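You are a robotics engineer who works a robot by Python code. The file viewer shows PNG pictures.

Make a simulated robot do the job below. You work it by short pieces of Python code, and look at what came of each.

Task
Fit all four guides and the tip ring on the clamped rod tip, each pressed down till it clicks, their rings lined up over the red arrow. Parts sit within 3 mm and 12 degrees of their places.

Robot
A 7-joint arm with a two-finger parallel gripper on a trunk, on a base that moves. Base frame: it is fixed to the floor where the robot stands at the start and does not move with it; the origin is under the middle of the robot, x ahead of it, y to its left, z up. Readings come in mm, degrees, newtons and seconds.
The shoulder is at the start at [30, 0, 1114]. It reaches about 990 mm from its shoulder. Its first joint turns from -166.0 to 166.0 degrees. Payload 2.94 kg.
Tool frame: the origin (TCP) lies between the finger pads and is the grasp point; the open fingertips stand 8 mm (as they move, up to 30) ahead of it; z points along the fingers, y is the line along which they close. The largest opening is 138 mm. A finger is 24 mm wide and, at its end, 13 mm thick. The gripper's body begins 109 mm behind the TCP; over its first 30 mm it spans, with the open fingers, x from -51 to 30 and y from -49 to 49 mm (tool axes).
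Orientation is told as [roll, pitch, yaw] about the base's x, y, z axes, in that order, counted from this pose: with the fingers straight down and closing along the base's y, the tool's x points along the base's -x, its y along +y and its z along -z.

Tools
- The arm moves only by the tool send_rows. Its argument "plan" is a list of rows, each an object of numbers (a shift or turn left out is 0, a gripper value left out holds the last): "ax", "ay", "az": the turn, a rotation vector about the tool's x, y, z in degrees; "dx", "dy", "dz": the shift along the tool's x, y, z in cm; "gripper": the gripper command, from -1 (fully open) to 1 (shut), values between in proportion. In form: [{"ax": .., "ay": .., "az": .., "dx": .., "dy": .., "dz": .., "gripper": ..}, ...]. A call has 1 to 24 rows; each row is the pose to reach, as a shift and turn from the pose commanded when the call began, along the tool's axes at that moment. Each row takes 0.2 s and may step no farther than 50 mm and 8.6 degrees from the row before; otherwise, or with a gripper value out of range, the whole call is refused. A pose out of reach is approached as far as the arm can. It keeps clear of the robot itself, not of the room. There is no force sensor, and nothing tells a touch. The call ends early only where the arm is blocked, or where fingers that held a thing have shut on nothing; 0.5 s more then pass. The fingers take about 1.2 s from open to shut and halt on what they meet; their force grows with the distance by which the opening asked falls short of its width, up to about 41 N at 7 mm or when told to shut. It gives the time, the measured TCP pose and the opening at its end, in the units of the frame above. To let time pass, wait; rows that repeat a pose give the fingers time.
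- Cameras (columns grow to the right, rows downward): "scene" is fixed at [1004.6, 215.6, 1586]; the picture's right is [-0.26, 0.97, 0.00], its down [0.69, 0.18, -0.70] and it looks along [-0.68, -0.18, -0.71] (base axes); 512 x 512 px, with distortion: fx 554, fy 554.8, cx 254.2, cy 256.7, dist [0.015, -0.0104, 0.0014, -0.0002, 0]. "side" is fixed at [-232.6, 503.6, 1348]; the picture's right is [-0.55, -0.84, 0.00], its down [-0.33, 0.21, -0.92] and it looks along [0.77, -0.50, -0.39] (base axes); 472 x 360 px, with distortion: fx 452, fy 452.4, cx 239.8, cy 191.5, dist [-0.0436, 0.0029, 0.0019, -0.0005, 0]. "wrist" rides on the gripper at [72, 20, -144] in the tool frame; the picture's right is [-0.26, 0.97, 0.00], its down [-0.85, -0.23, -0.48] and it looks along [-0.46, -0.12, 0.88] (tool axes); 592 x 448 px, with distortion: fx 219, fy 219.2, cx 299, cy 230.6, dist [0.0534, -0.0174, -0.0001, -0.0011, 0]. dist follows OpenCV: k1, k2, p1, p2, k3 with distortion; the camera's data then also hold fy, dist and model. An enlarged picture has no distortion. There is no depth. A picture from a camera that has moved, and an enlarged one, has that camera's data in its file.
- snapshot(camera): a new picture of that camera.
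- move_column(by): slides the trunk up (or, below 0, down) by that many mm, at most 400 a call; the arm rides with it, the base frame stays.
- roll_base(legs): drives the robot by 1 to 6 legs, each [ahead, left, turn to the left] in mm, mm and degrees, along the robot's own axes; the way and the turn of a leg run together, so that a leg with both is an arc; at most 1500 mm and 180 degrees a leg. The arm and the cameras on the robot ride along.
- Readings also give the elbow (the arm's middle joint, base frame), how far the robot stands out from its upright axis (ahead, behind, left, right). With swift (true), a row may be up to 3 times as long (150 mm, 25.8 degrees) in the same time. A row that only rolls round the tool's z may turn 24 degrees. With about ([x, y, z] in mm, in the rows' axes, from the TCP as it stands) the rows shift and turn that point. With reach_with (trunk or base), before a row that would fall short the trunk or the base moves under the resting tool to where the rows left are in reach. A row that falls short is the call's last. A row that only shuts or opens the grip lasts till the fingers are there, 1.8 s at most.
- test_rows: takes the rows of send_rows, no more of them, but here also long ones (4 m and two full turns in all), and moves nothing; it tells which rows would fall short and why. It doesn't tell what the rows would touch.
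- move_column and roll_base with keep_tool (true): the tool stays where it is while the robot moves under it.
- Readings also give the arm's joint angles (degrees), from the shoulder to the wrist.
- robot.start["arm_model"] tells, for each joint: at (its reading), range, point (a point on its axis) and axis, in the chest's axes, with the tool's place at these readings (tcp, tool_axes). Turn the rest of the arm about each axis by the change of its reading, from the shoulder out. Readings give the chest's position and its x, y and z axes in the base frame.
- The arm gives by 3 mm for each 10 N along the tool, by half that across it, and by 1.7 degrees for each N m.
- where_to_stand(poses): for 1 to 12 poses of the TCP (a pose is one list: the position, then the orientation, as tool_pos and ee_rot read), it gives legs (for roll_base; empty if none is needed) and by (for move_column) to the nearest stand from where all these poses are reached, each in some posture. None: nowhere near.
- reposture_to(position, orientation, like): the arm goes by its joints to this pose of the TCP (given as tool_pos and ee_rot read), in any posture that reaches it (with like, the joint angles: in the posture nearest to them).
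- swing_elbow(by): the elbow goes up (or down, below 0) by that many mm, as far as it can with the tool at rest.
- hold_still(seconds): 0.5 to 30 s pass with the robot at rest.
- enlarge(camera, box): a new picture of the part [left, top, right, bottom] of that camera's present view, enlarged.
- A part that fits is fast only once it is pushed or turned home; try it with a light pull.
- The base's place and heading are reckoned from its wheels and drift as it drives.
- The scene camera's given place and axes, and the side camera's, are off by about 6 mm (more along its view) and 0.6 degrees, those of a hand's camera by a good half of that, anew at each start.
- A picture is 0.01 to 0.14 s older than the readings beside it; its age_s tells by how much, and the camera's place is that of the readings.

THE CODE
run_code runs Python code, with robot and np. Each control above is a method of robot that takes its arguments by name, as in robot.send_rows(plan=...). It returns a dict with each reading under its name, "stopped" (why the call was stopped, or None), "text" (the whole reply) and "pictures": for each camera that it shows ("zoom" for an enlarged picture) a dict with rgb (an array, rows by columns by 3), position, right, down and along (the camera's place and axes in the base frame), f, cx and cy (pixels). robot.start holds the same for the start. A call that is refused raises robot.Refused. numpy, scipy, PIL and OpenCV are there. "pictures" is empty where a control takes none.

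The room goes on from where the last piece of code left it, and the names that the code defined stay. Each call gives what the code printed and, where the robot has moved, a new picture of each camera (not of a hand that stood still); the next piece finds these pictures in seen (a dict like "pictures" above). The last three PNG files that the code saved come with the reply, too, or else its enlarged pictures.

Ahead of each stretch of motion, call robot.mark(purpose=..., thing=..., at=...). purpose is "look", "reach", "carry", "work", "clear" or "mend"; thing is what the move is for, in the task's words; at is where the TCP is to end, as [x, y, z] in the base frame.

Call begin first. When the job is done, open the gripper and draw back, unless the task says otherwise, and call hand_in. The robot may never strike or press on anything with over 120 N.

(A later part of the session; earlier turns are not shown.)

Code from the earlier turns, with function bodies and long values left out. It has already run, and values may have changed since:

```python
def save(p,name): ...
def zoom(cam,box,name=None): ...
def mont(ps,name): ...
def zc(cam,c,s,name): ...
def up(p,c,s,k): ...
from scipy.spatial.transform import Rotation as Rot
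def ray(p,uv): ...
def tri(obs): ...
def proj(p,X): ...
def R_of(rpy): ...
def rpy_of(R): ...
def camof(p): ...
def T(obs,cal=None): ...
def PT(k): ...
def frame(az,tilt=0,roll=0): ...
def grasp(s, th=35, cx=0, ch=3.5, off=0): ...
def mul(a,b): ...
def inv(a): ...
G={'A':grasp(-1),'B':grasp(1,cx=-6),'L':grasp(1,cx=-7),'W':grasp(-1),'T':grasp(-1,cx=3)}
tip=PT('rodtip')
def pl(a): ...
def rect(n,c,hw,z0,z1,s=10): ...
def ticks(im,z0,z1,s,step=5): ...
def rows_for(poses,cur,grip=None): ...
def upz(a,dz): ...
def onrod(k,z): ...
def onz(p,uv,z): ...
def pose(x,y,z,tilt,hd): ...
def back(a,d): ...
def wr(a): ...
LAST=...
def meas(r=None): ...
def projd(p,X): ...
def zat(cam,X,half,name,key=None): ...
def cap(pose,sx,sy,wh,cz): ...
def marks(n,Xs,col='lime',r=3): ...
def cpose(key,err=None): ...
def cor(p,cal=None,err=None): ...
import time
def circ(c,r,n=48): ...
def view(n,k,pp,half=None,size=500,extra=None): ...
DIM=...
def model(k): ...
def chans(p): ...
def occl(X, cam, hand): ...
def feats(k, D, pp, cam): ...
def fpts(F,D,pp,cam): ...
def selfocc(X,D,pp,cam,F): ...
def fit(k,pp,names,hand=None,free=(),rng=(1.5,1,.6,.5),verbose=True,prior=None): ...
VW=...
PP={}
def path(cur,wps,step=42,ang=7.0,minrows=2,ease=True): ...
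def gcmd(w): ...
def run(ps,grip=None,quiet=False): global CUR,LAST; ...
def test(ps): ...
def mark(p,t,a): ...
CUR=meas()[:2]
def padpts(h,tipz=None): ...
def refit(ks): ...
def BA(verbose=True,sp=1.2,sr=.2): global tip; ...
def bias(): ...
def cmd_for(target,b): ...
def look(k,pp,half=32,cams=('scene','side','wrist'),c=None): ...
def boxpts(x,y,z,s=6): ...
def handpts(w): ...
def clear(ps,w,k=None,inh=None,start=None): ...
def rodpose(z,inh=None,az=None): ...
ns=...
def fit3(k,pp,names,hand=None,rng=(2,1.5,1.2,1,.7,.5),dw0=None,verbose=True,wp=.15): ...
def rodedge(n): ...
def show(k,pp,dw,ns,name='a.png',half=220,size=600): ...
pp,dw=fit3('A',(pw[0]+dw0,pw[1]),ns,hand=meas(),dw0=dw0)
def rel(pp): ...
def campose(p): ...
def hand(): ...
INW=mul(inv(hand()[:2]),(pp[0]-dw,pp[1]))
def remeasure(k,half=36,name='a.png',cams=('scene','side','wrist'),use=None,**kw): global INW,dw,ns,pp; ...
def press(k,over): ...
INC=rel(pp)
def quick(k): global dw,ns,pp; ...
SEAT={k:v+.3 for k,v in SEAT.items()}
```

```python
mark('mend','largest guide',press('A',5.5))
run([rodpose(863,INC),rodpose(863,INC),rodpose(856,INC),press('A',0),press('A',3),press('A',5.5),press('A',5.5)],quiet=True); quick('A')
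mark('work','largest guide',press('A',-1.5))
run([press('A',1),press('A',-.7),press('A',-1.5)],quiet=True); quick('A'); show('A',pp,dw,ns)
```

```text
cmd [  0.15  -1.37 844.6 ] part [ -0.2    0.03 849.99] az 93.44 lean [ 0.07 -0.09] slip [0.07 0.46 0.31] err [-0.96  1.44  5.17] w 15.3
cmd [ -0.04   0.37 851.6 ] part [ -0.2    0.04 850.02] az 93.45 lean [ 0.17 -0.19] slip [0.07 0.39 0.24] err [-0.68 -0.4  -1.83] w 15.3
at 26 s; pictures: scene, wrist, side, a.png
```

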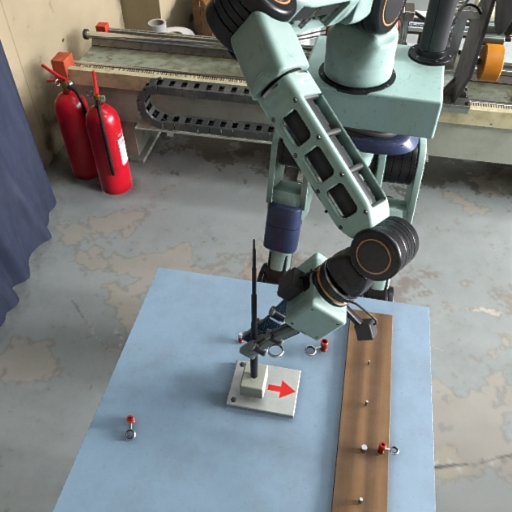

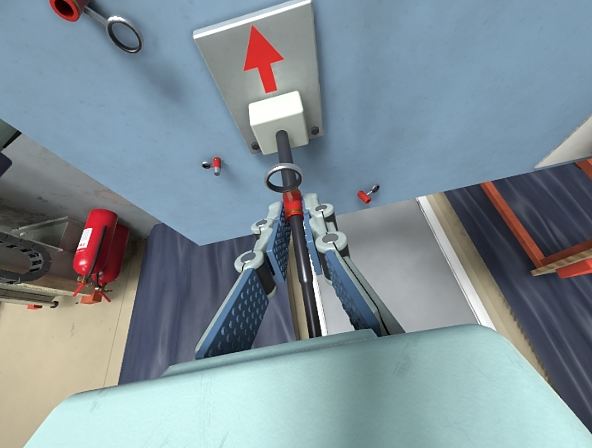

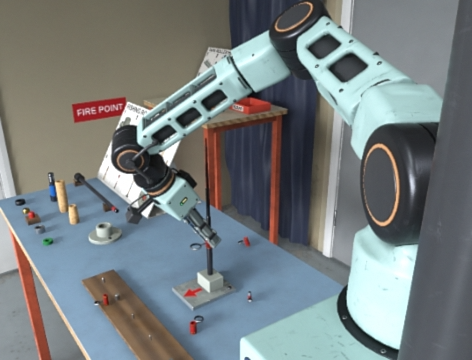

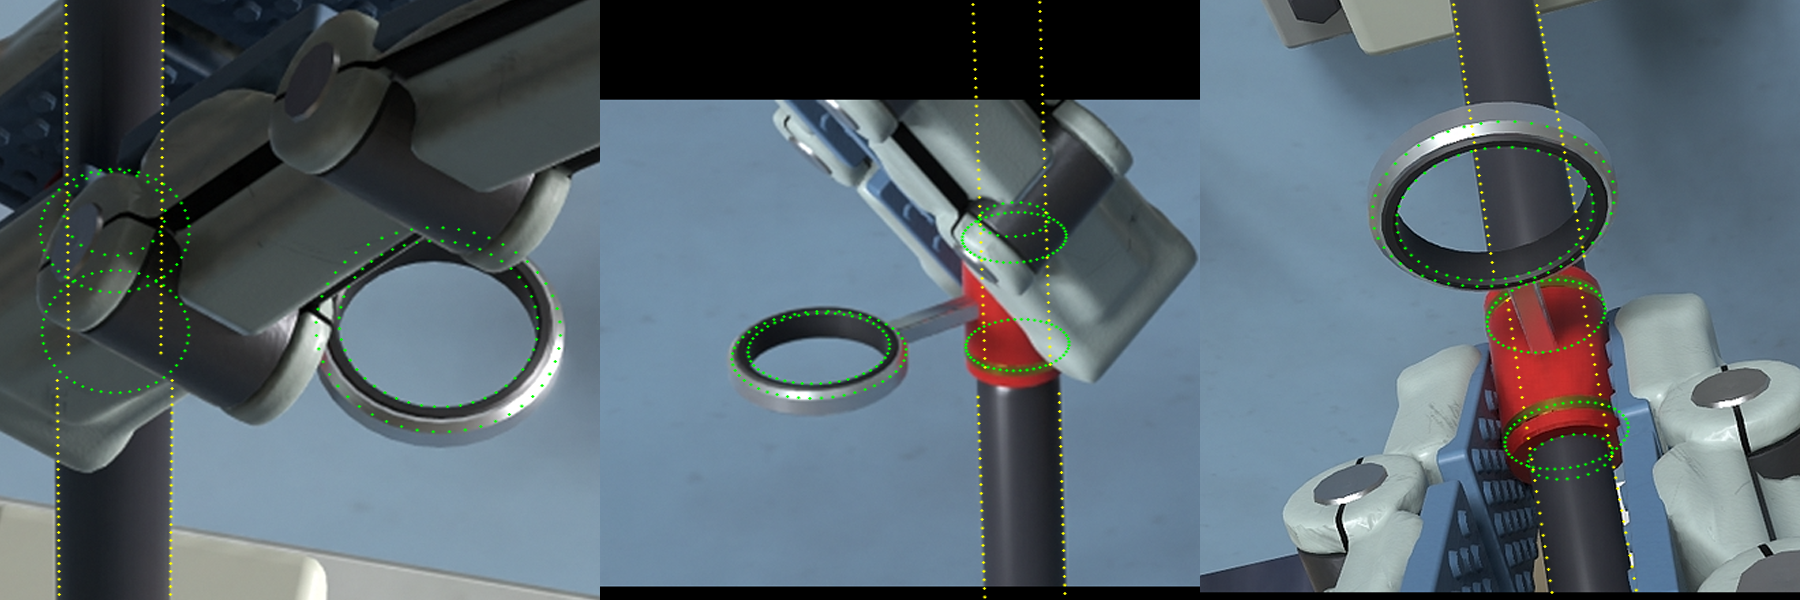

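```python
FINAL={'A':pp}
def release(k,name,w=38):
    p=press(k,.5); mark('clear',name,back(p,45)); run([p,p],[None,gcmd(w)],quiet=True)
G['B']=grasp(1,cx=-4,ch=3.)
def gpose(k):
    g=mul(PP[k],G[k]); return g[0]+g[1][:,1]*1.0,g[1]
gB=gpose('B'); pre=upz(gB,28)
p0=press('A',.5); ps=path(p0,[back(p0,45),pose(450,180,880,35,-62),pre]); c=clear(ps,38,start=p0)
I=inv(G['B']); tg=rodpose(tip[2]+8,I)
if test(ps[::2]+[gB,upz(gB,30),pose(415,175,900,22,-30),pose(435,110,1060,22,35),pose(495,68,1145,33,85),tg,rodpose(915,I)]):
    release('A','largest guide'); run(ps[:2],quiet=True) if False else None
    mark('reach','second guide',gB); run(ps,gcmd(34))
    def precheck(k):
        global dwk
        h=hand(); ns=look(k,PP[k],30); 
        q,dwk=fit3(k,PP[k],VW[k][:2]+ns[2:],wp=.05); show(k,q,dwk,ns)
        ht=(h[0]+dwk,h[1]); print('true hand-cmd',ht[0]-CUR[0],'part in tool',mul(inv(ht),PP[k])[0],'planned',mul(inv(CUR),PP[k])[0])
        return ht
    ht=precheck('B')
    n2=look('A',FINAL['A'],32,('scene','side')); q,_=fit3('A',FINAL['A'],n2); show('A',q,_,n2,'b.png')
```

```text
rod clearance [ 17.  18.  25.  45.  64.  85. 106. 121. 128.]
table [129. 149. 140. 130. 118.  96.  64.  42.  30.]
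every row is in reach
t 29.6 at [406.  198.1 799.8] [0.1, -34.7, -51.4] w 34.0 err [-1.04  0.64 -1.48] [ 0.1  0.2 -0.1] q [18.4, 75.4, 48.0, 121.4, 64.8, -78.9, -19.9] elbow [322.8, 65.2, 1269.0] chest [-49.8, 153.1, 1198.4]
B [412.67 189.01 740.41] rel tip [-109.18  101.58 -355.21] az -51.42 lean xy deg [-0.17 -0.25] dw [0.34 0.8  1.91] [('sB', 130, 0.07), ('dB', 129, 0.12), ('wrist18', 116, 0.05)] sd [0.03 0.03 0.02 0.08 0.08 0.06]
true hand-cmd [-2.37 -0.16  0.37] part in tool [25.3   0.97 56.92] planned [26.47 -1.09 55.72]
A [521.65  87.34 850.16] rel tip [  -0.2    -0.09 -245.46] az 93.4 lean xy deg [0.01 0.04] dw [0. 0. 0.] [('scene19', 121, 0.06), ('side19', 114, 0.13)] sd [0.06 0.03 0.03 0.07 0.12 0.08]
at 30 s; pictures: scene, wrist, side, a.png, b.png
```

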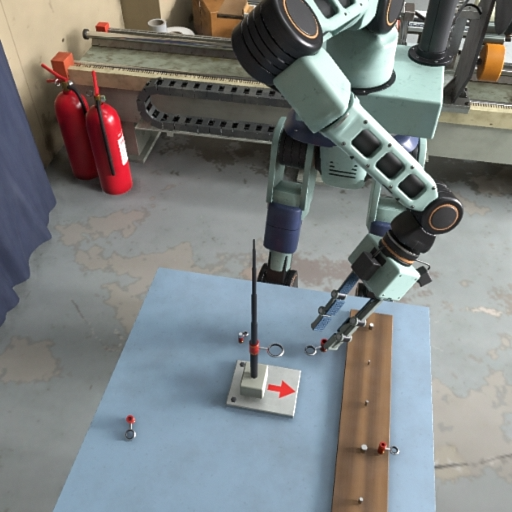

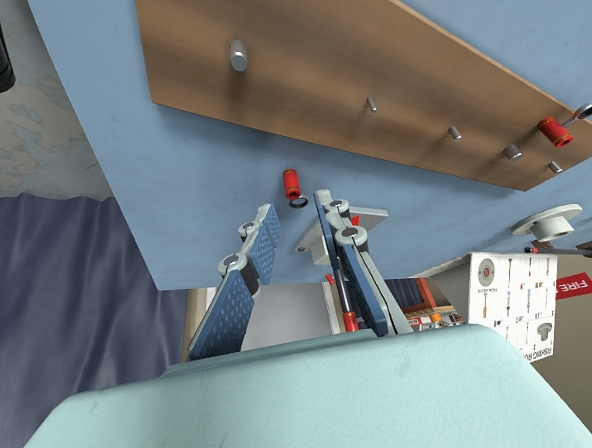

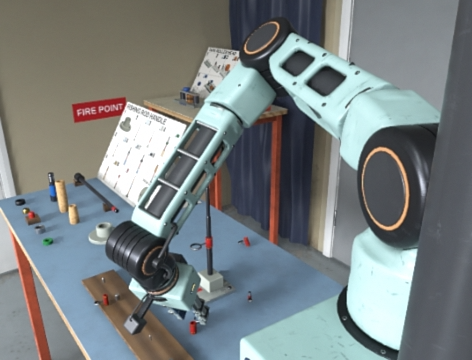

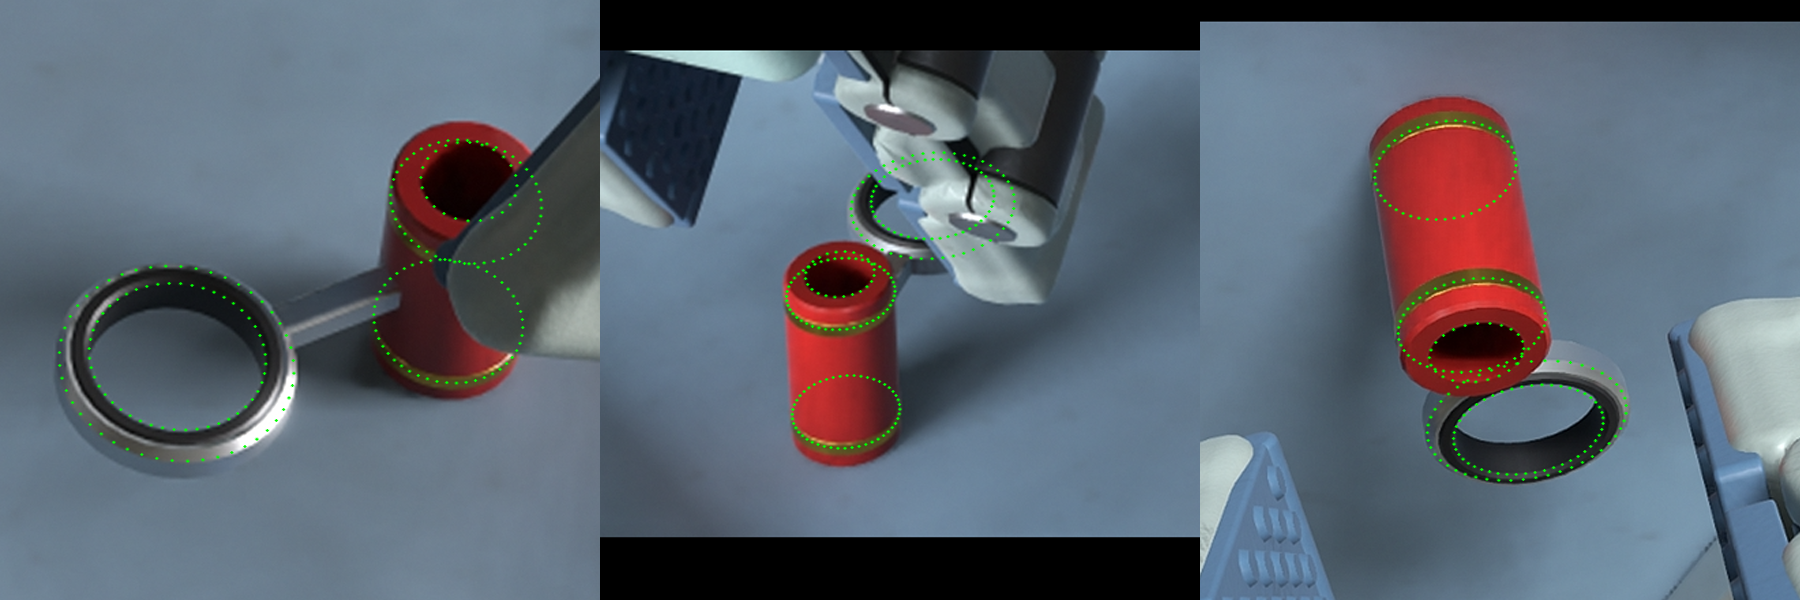

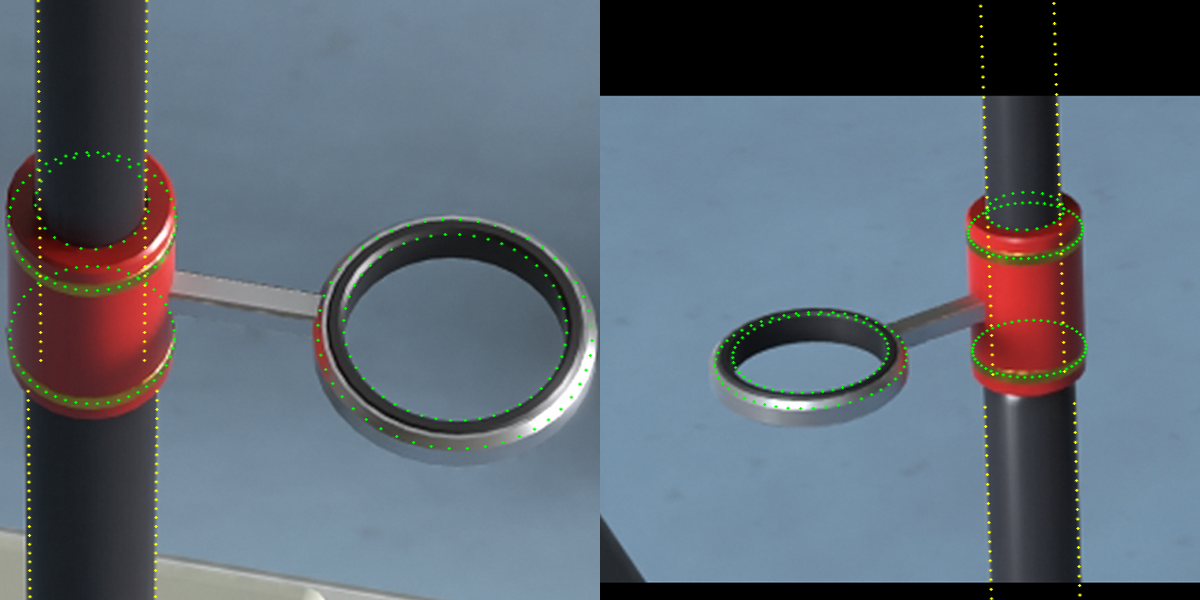

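```python
def grip(k,name,ht,w0=32):
    global INW,dw,pp
    g=mul(PP[k],G[k]); b=(ht[0]-CUR[0],ht[1]@CUR[1].T); tg=cmd_for((g[0]-g[1][:,1]*.55,g[1]),b)
    ps=path(CUR,[tg],step=20); n=len(ps); mark('reach',name,tg)
    run(ps+[tg],list(np.linspace(gcmd(w0-3),gcmd(2*DIM[k]['ro']+8),n))+[1.])
    h=hand(); ns=look(k,PP[k],30); pp,dw=fit3(k,PP[k],ns[2:],hand=h,dw0=dwk,wp=.3); show(k,pp,dw,ns); INW=mul(inv(h[:2]),(pp[0]-dw,pp[1])); print('in hand',INW[0],inv(G[k])[0],np.degrees(Rot.from_matrix(INW[1]@G[k][1]).as_rotvec()))
grip('B','second guide',ht)
```

```text
t 31.2 at [406.4 195.5 771.2] [0.3, -35.5, -51.6] w 13.7 err [-1.8  -1.15 -1.7 ] [-0.27 -0.19 -0.22] q [17.1, 79.6, 45.4, 118.7, 61.1, -79.1, -18.3] elbow [331.0, 70.7, 1241.5] chest [-48.3, 153.3, 1200.4]
B [412.86 187.17 739.73] rel tip [-108.99   99.74 -355.89] az -50.57 lean xy deg [-0.22  0.25] dw [ 0. -0. -0.] [('wrist20', 49, 0.07)] sd [0.41 0.6  0.47 0.26 0.29 0.16]
in hand [10.73  0.45 32.65] [10.44  0.   32.75] [-0.3   0.13 -0.85]
at 31 s; pictures: scene, wrist, side, a.png
```

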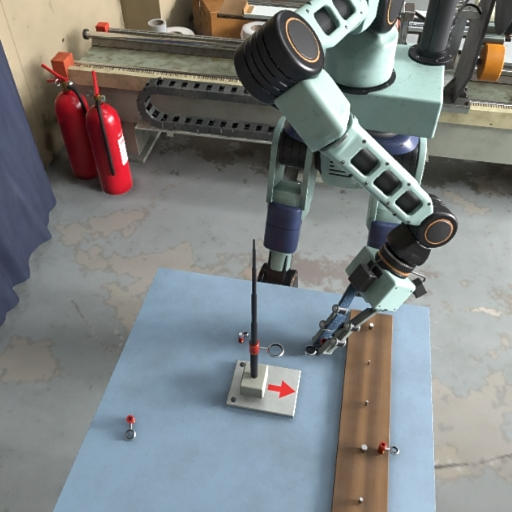

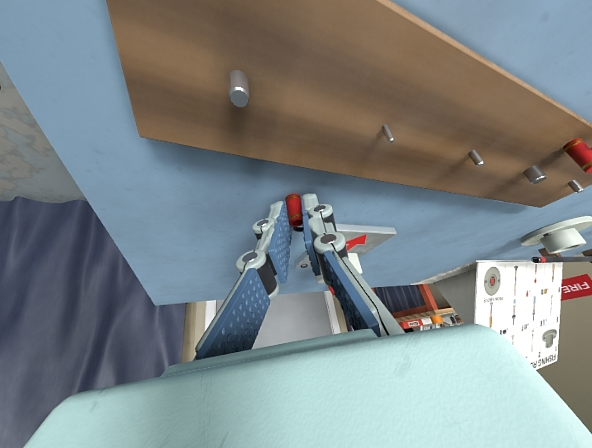

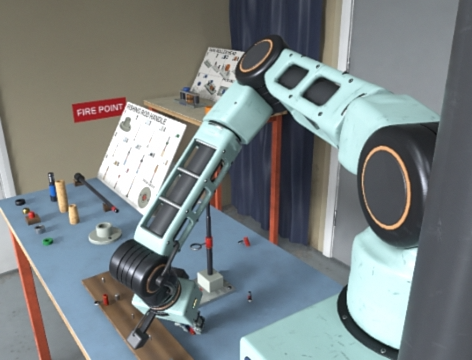

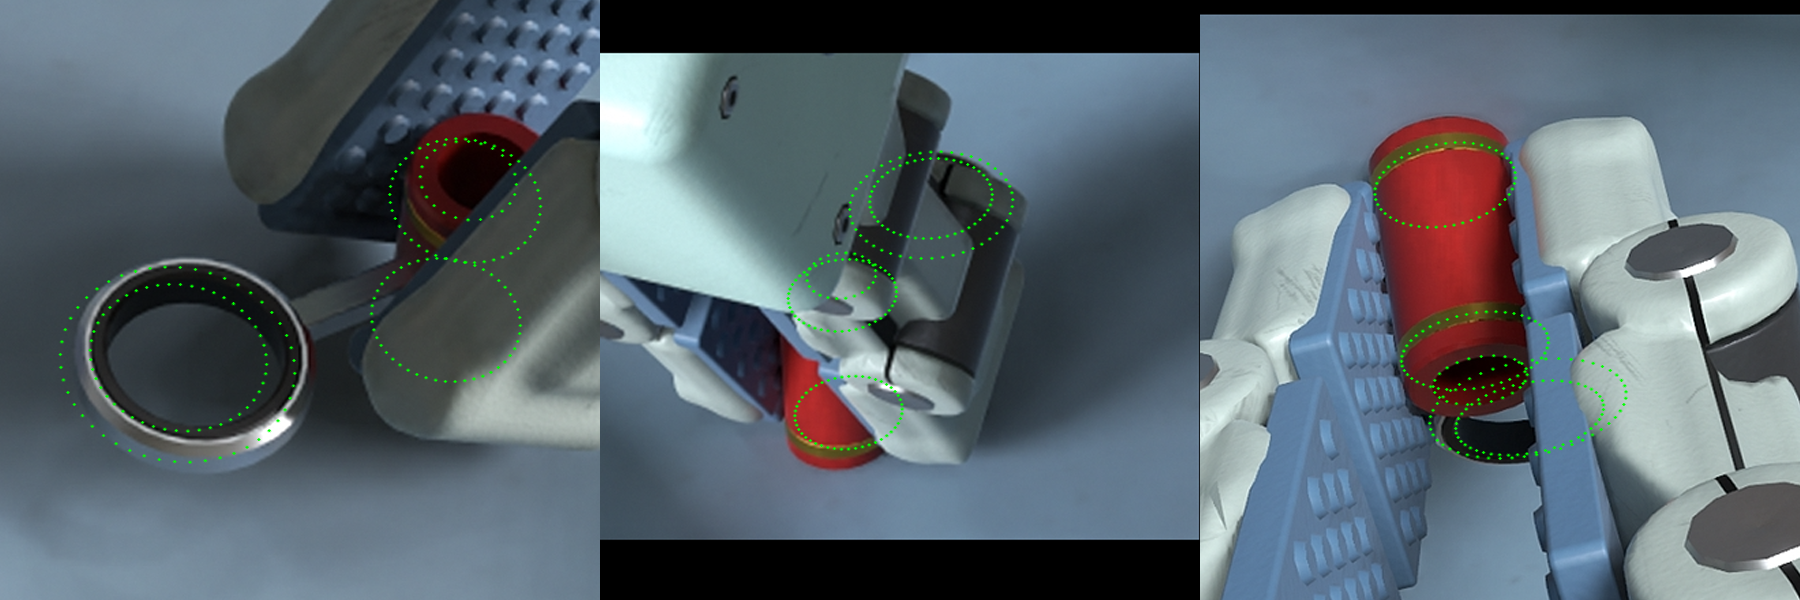

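```python
INC=rel(PP['B']); tg=rodpose(tip[2]+7,INC)
ps=path(CUR,[upz(CUR,30),pose(415,175,900,22,-28),pose(430,110,1060,22,35),pose(490,66,1148,33,84),tg]); c=clear(ps,13.5,'B',INC); print(len(ps))
if test(ps+[rodpose(918,INC)]) and c.min()>6:
    mark('carry','second guide',tg); run(ps); remeasure('B',32)
```

```text
rod clearance [111. 110. 106. 103.  99.  94.  89.  85.  82.  78.  76.  73.  70.  65.  59.  53.  47.  40.  36.  35.  33.  26.  11.   9.]
table [ 21.  60.  82.  99. 117. 140. 162. 181. 198. 215. 231. 247. 262. 278. 295. 312. 329. 344. 357. 367. 373. 373. 366. 362.]
24
every row is in reach
t 38.3 at [ 520.5   78.5 1133.4] [0.0, -35.2, 93.5] w 13.7 err [-0.52  0.01 -1.67] [-0.07 -0.09 -0.24] q [23.1, 40.0, 0.5, 71.7, 30.9, 86.2, -123.2] elbow [216.2, 53.0, 1455.1] chest [-49.2, 154.2, 1199.3]
B [ 518.86   87.49 1101.22] rel tip [-2.99  0.05  5.6 ] az 94.46 lean xy deg [-0.75 -0.12] dw [-1.81 -0.3  -0.2 ] [('scene21', 45, 0.06), ('side21', 50, 0.1), ('wrist21', 37, 0.08)] sd [0.11 0.04 0.06 0.13 0.15 0.19]
hand-cmd [-1.17  0.61 -1.78] in hand [11.54  0.49 31.08] shift [ 0.82  0.04 -1.56] [ 0.39 -0.09 -0.28]
at 38 s; pictures: scene, wrist, side, a.png
```

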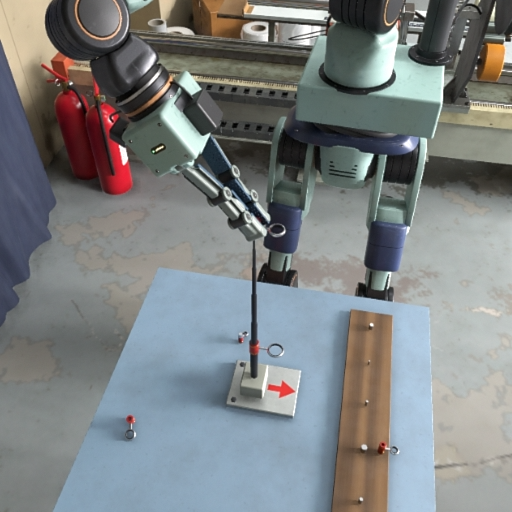

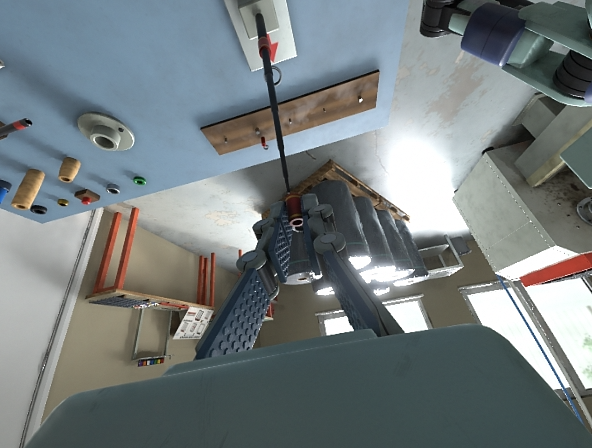

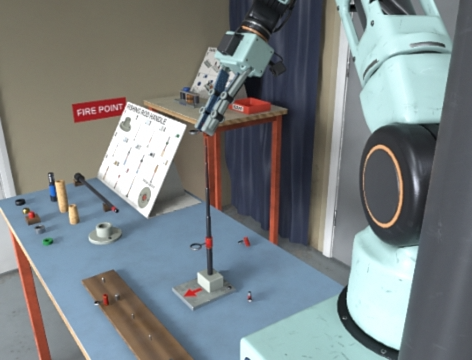

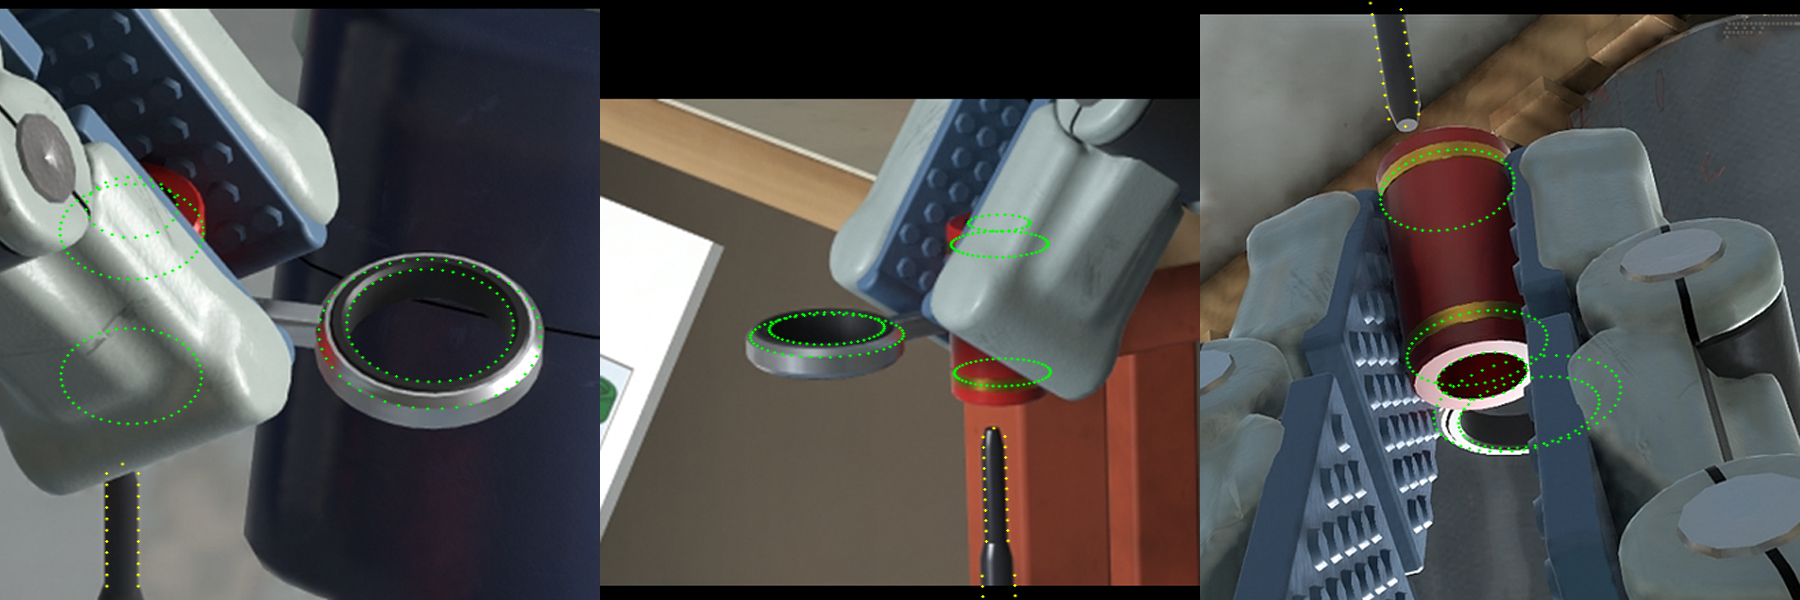

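```python
def damp(pp,f=.75):
    az=np.degrees(np.arctan2(pp[1][1,0],pp[1][0,0])); F=frame(az); return pp[0],Rot.from_rotvec(Rot.from_matrix(pp[1]@F.T).as_rotvec()*f).as_matrix()@F
INC=rel(damp(pp))
a=rodpose(tip[2]+3.5,INC); b_=rodpose(tip[2]-3,INC); tg=rodpose(995,INC)
ps=[a,b_]+path(b_,[tg],step=25)
mark('carry','second guide',rodpose(SEAT['B'],INC)); run(ps); remeasure('B',32)
```

```text
t 40.3 at [ 524.3   78.9 1029. ] [0.5, -35.0, 92.7] w 13.7 err [0.08 0.44 0.16] [-0.2  -0.26  0.01] q [23.7, 47.6, 1.7, 76.1, 30.9, 75.6, -128.3] elbow [246.8, 38.7, 1417.5] chest [-49.1, 154.1, 1199.3]
B [522.32  87.11 996.47] rel tip [  0.48  -0.33 -99.15] az 94.15 lean xy deg [ 0.31 -0.45] dw [-1.23 -1.43  0.78] [('scene22', 63, 0.04), ('side22', 63, 0.13), ('wrist22', 32, 0.1)] sd [0.13 0.04 0.06 0.14 0.15 0.26]
hand-cmd [-0.53  0.16 -0.29] in hand [11.44  0.66 31.17] shift [-0.11  0.17  0.09] [-0.62 -0.45  0.07]
at 40 s; pictures: scene, wrist, side, a.png
```

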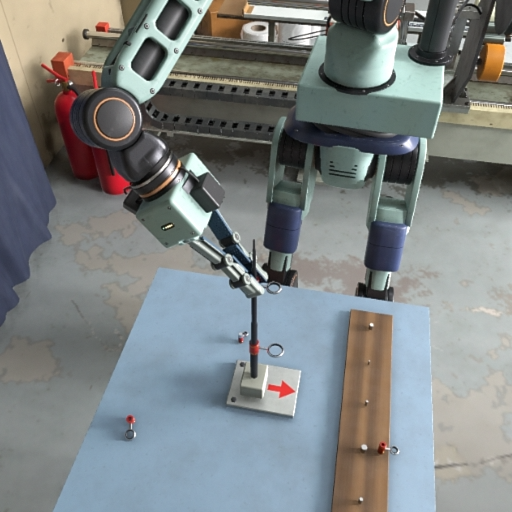

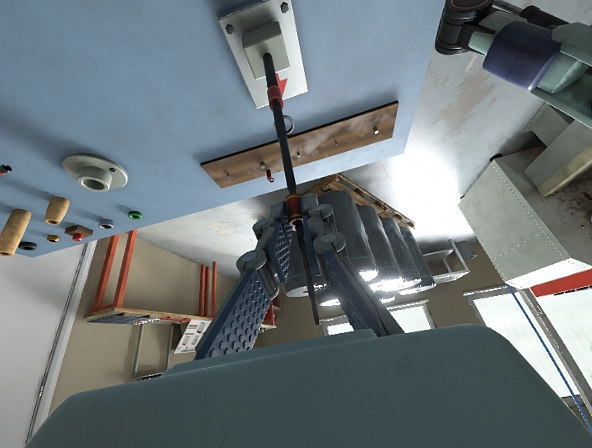

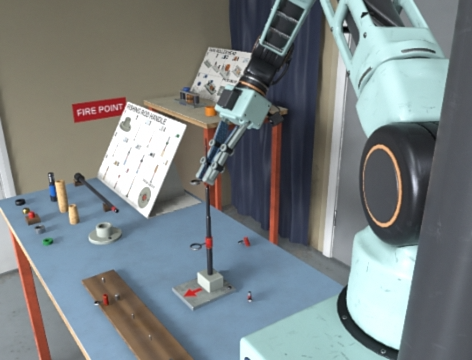

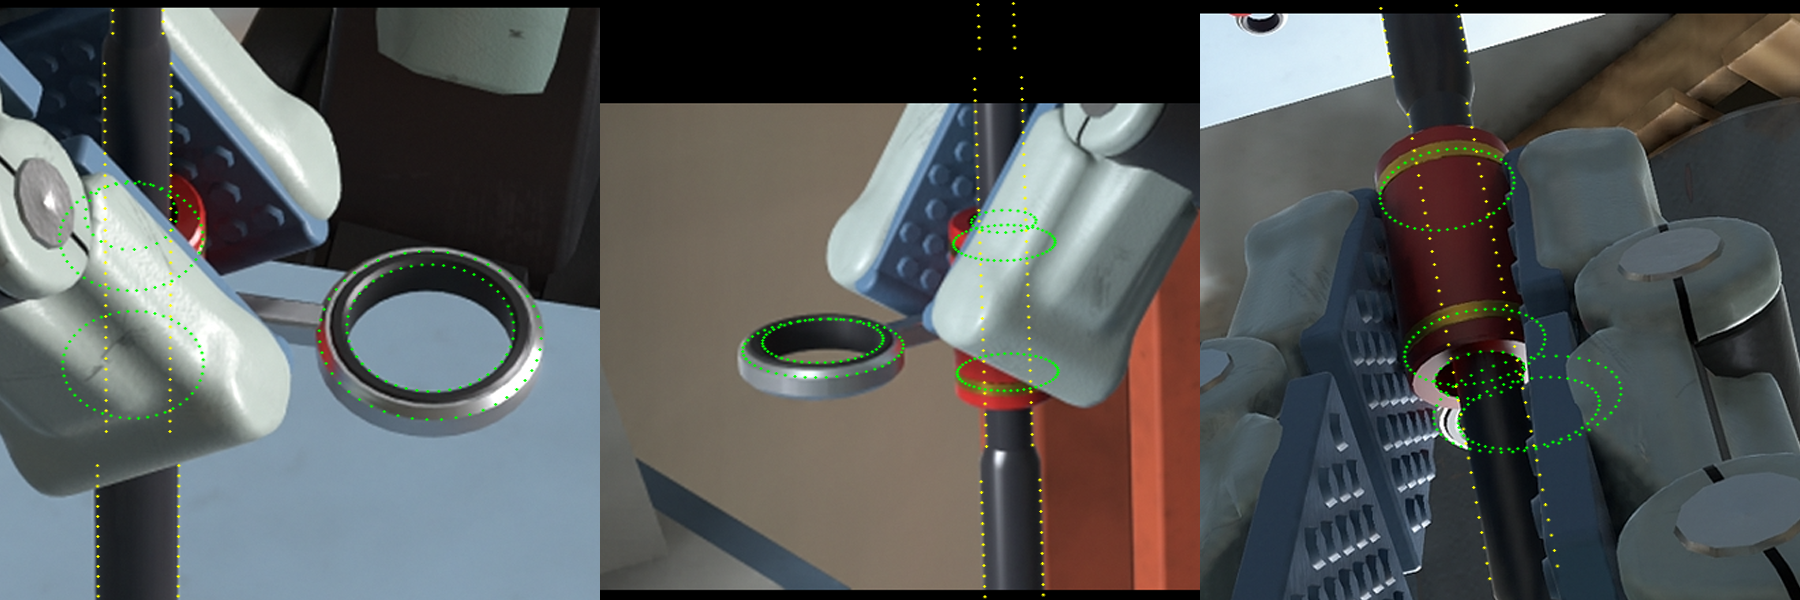

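```python
INC=rel(damp(pp))
a=rodpose(992,INC); b_=rodpose(985,INC); tg=rodpose(SEAT['B']+3.5,INC)
run([a,b_]+path(b_,[tg],step=20)); quick('B'); zb=pp[0][2]-mul(CUR,INC)[0][2]; print('bias',zb)
if abs(zb)<2.5:
    mark('work','second guide',press('B',5.5)); run([press('B',o+zb) for o in (0,3,5.5,5.5)],quiet=True); quick('B')
show('B',pp,dw,ns)
```

```text
t 42.1 at [522.7  79.3 958.5] [0.5, -34.8, 92.4] w 13.7 err [-0.84  0.34 -2.43] [-0.06 -0.04  0.16] q [23.2, 53.5, 1.0, 77.4, 32.5, 69.2, -132.2] elbow [266.9, 32.7, 1386.3] chest [-49.0, 154.1, 1199.2]
cmd [  0.    0.  928.5] part [ -0.4   -0.1  927.78] az 93.4 lean [0.38 0.23] slip [-0.26 -1.82  1.32] err [-0.84  0.34 -2.43] w 13.7
bias -0.7184260185408675
cmd [ -0.07   1.19 920.22] part [ -0.3   -0.08 924.86] az 93.63 lean [ 0.3  -0.12] slip [-0.18 -1.3   0.96] err [-0.47 -0.35  3.76] w 13.7
at 43 s; pictures: scene, wrist, side, a.png
```

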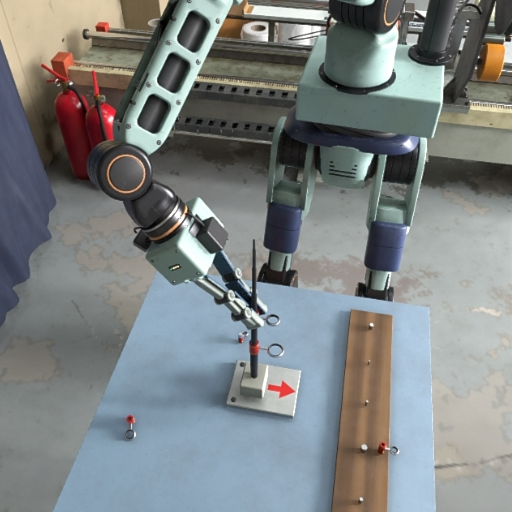

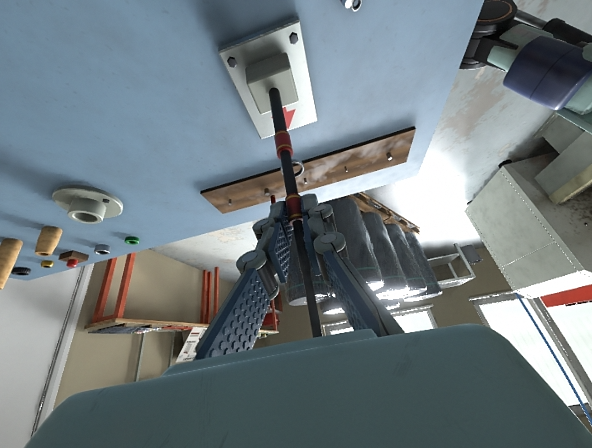

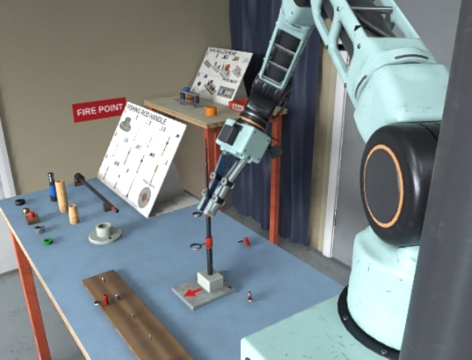

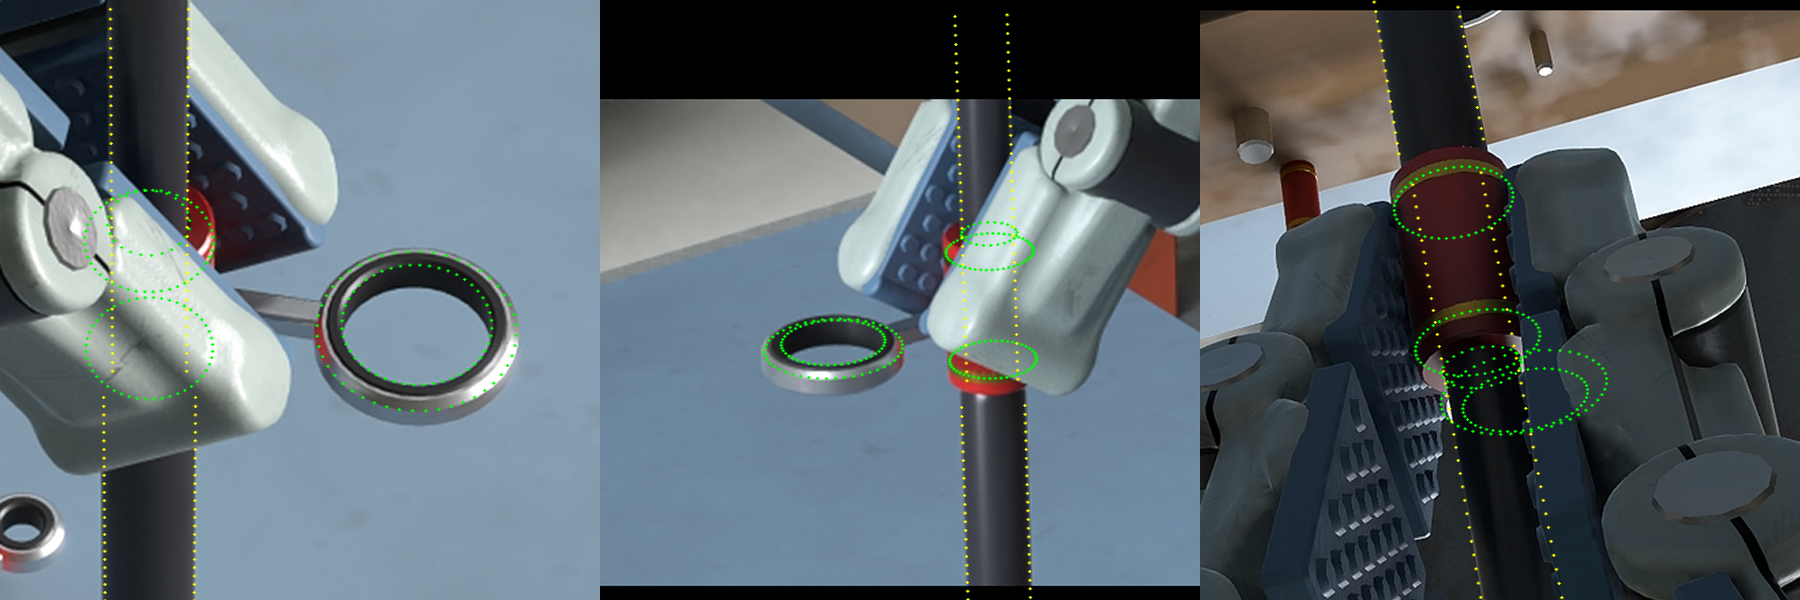

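```python
def pull(k,name,amt=1.5):
    SEAT[k]=pp[0][2]; o=zb-amt; mark('work',name,press(k,o))
    run([press(k,zb+1),press(k,o+.8),press(k,o)],quiet=True); quick(k); show(k,pp,dw,ns); print('rose',pp[0][2]-SEAT[k])
pull('B','second guide')
```

```text
cmd [  0.03  -0.55 927.08] part [ -0.23  -0.15 924.81] az 93.92 lean [ 0.33 -0.2 ] slip [-0.18 -1.62  1.19] err [-0.47  1.49 -3.01] w 13.7
rose -0.05739685232742886
at 44 s; pictures: scene, wrist, side, a.png
```

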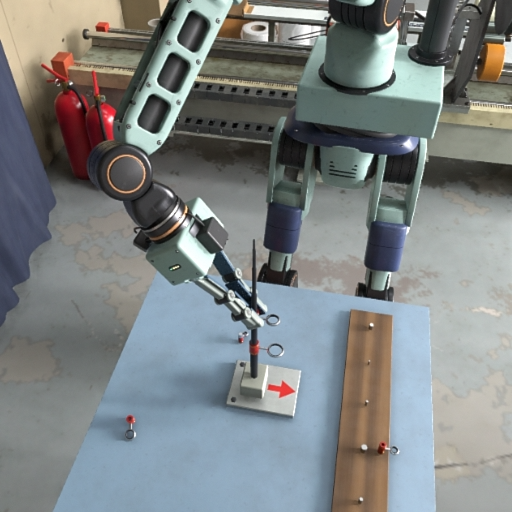

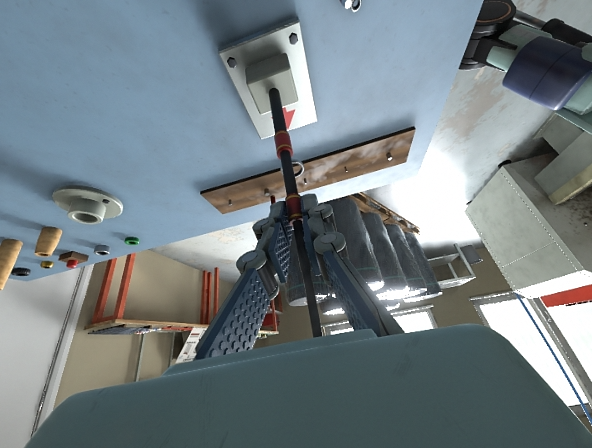

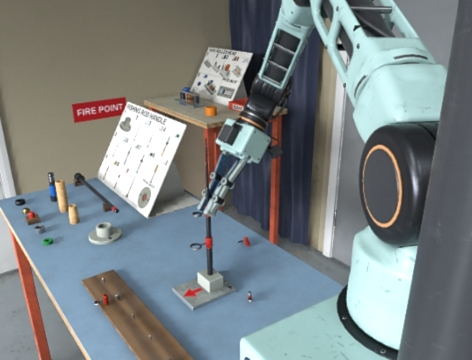

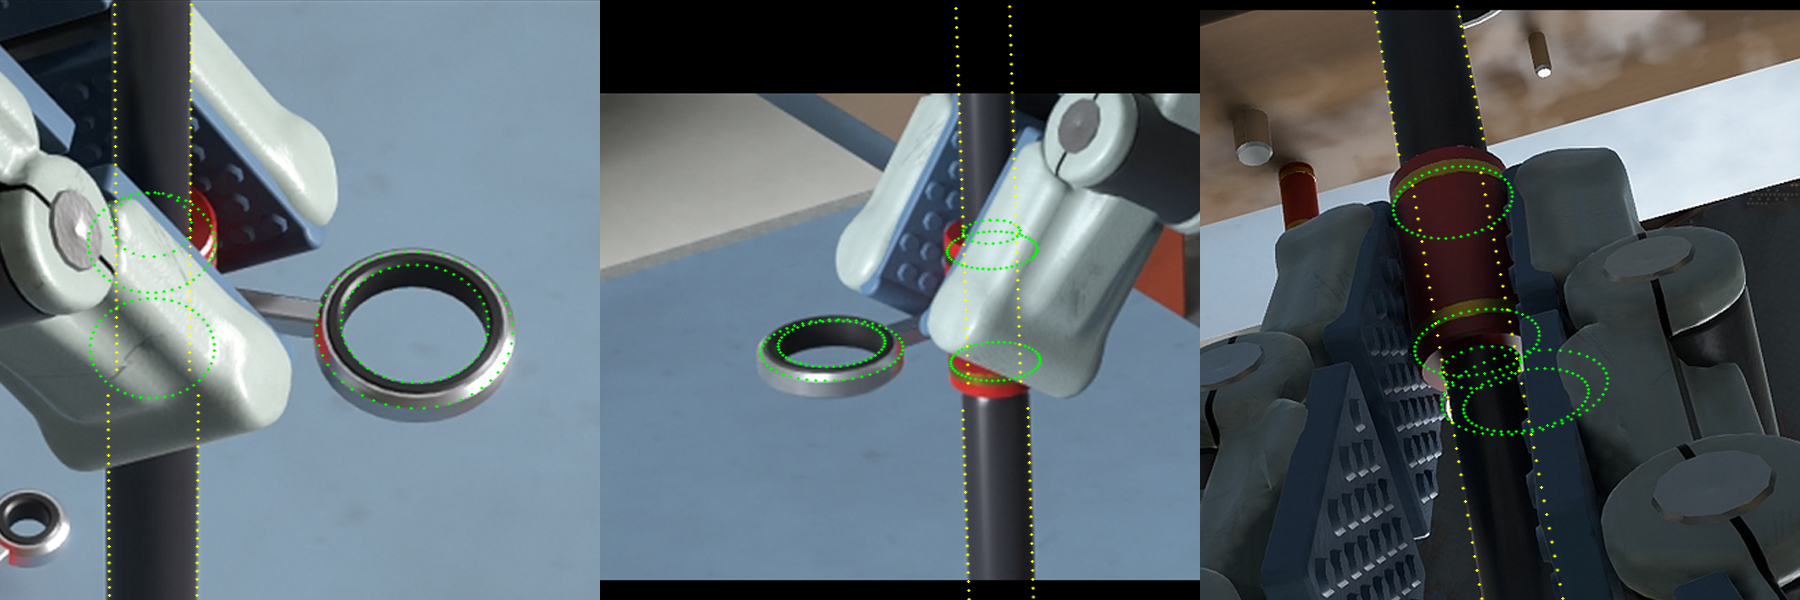

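```python
FINAL['B']=pp
def release(k,name,w=36):
    p=press(k,.5+zb); mark('clear',name,back(p,45)); run([p,p],[None,gcmd(w)],quiet=True)
def seated(k,name='b.png'):
    n2=look(k,FINAL[k],32,('scene','side')); q,d=fit3(k,FINAL[k],n2); show(k,q,d,n2,name)
G['L']=grasp(1,cx=-5,ch=2.)
gL=gpose('L'); pre=upz(gL,28); print(pl(gL))
p0=press('B',.5+zb); ps=path(p0,[back(p0,50),pose(575,-25,920,25,58),pre]); c=clear(ps,36,start=p0)
I=inv(G['L']); tg=rodpose(tip[2]+8,I)
if test(ps+[gL,upz(gL,30),pose(575,-20,1020,25,58),pose(530,55,1148,34,90),tg,rodpose(982,I)]):
    release('B','second guide'); mark('reach','third guide',gL); run(ps,gcmd(32)); ht=precheck('L'); seated('B')
```

```text
[632.022000502971, -87.68961910435016, 775.9545811327428, -4.212715045890212, -13.607001142617285, 20.16464380877295]
rod clearance [ 17.  16.  30.  44.  52.  61.  73.  86.  97. 107. 115. 121. 125. 125.]
table [204. 226. 211. 197. 182. 166. 150. 132. 113.  93.  73.  52.  38.  31.]
every row is in reach
t 48.1 at [631.2 -88.  803.6] [-4.3, -13.6, 20.2] w 32.0 err [-0.82 -0.31 -0.35] [-0.08 -0.02  0.01] q [11.4, 73.7, -22.3, 61.4, 42.8, 39.5, -67.1] elbow [324.2, 71.7, 1271.2] chest [-50.6, 152.0, 1199.5]
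L [632.1  -91.32 742.43] rel tip [ 110.25 -178.76 -353.19] az 17.69 lean xy deg [18.4  10.63] dw [-1.28 -0.38  0.31] [('sL', 105, 0.08), ('dL', 116, 0.07), ('wrist26', 107, 0.08)] sd [0.02 0.04 0.03 0.12 0.06 0.09]
true hand-cmd [-1.12  0.19 -0.98] part in tool [14.5   0.53 58.95] planned [15.64  1.   59.65]
B [521.73  87.29 924.94] rel tip [  -0.11   -0.14 -170.68] az 94.01 lean xy deg [0.11 0.02] dw [0. 0. 0.] [('scene27', 121, 0.04), ('side27', 120, 0.12)] sd [0.05 0.03 0.03 0.09 0.12 0.09]
at 48 s; pictures: scene, wrist, side, a.png, b.png
```

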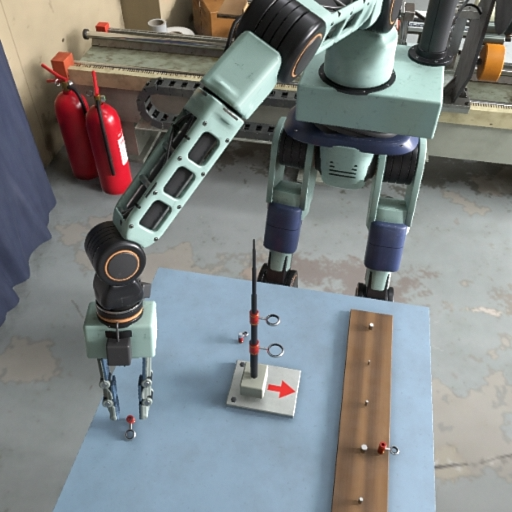

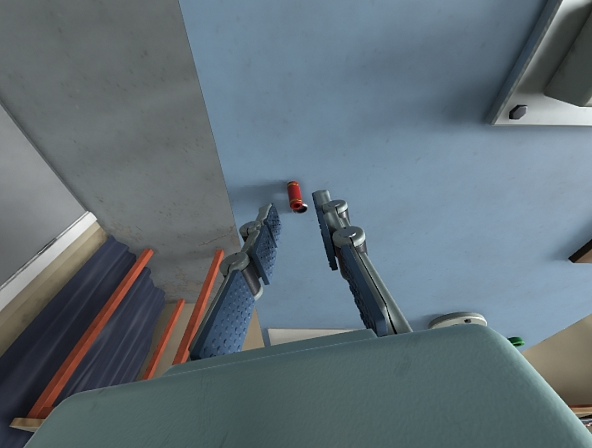

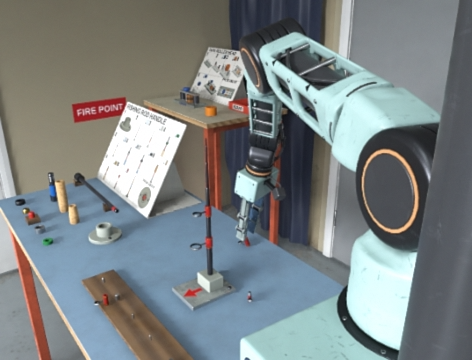

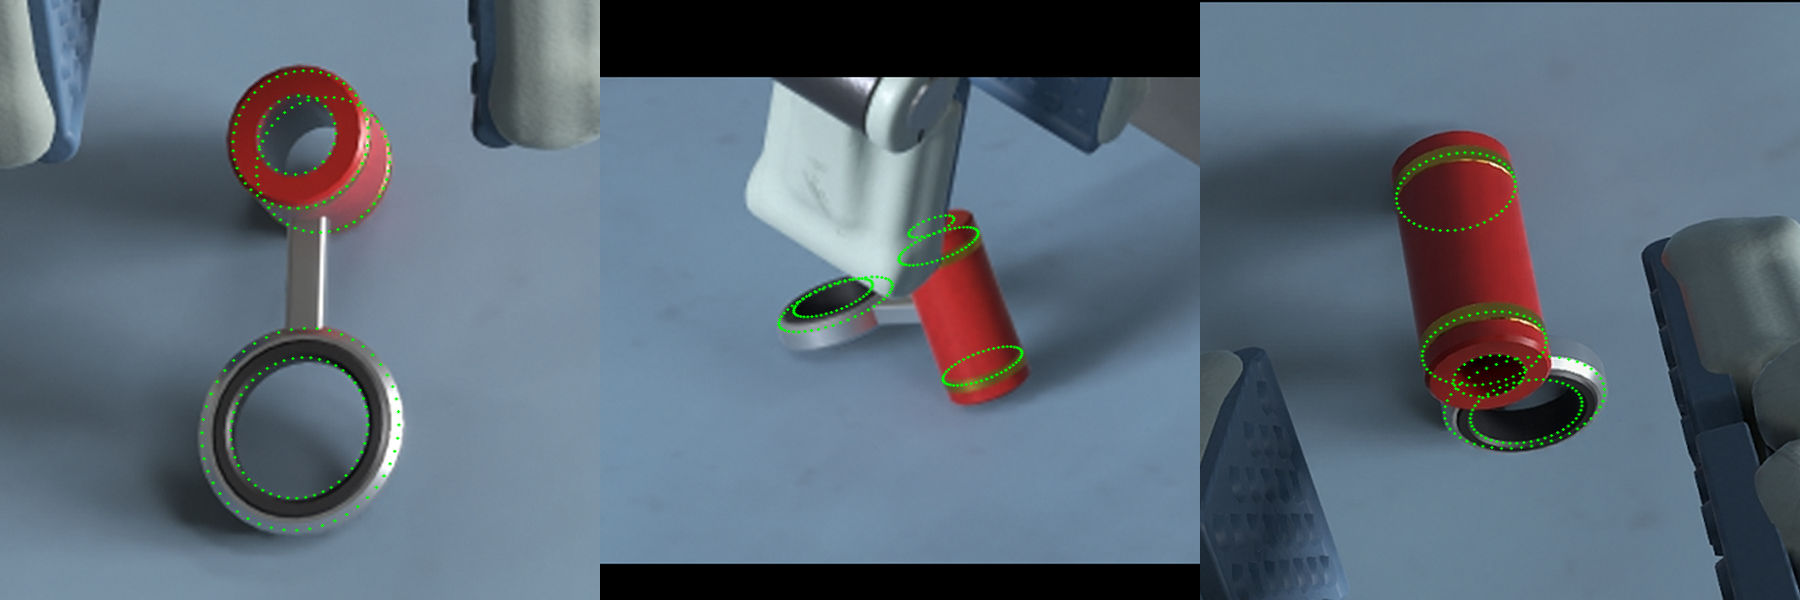

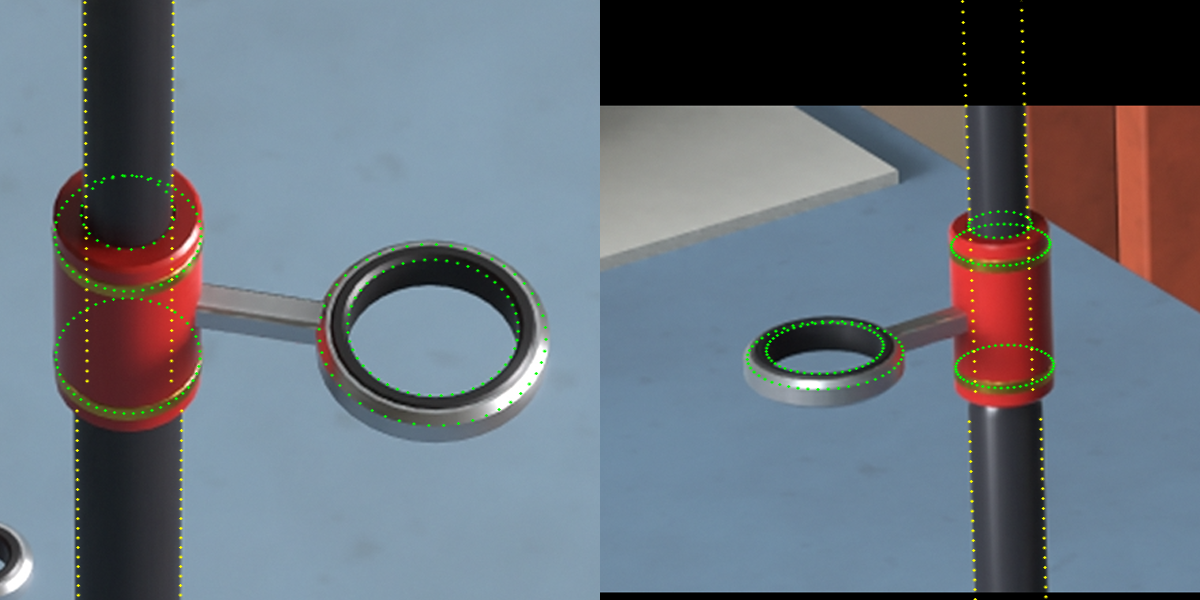

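```python
INCB,INWB=INC,INW
grip('L','third guide',ht,30)
p2,d2=fit3('L',PP['L'],ns,hand=hand(),dw0=PP['L'][0]-pp[0]); show('L',p2,d2,ns)
```

```text
t 49.7 at [632.6 -88.7 776.7] [-4.3, -13.5, 20.1] w 11.9 err [-1.05  0.64 -0.35] [-0.23 -0.02 -0.07] q [12.3, 77.5, -21.7, 58.0, 42.7, 38.9, -66.6] elbow [326.7, 67.1, 1248.3] chest [-50.5, 152.0, 1199.5]
L [631.29 -90.4  745.02] rel tip [ 109.45 -177.83 -350.6 ] az 20.95 lean xy deg [15.44 10.53] dw [-0.  0.  0.] [('wrist28', 26, 0.06)] sd [0.75 0.36 1.1  0.35 0.81 0.7 ]
in hand [ 9.82  1.03 29.85] [ 9.05  0.   32.51] [-0.95 -3.16 -3.07]
L [632.07 -91.28 742.39] rel tip [ 110.23 -178.71 -353.23] az 17.57 lean xy deg [18.46 10.45] dw [ 0.  0. -0.] [] sd [10. 10. 10.  5.  5.  5.]
at 50 s; pictures: scene, wrist, side, a.png
```

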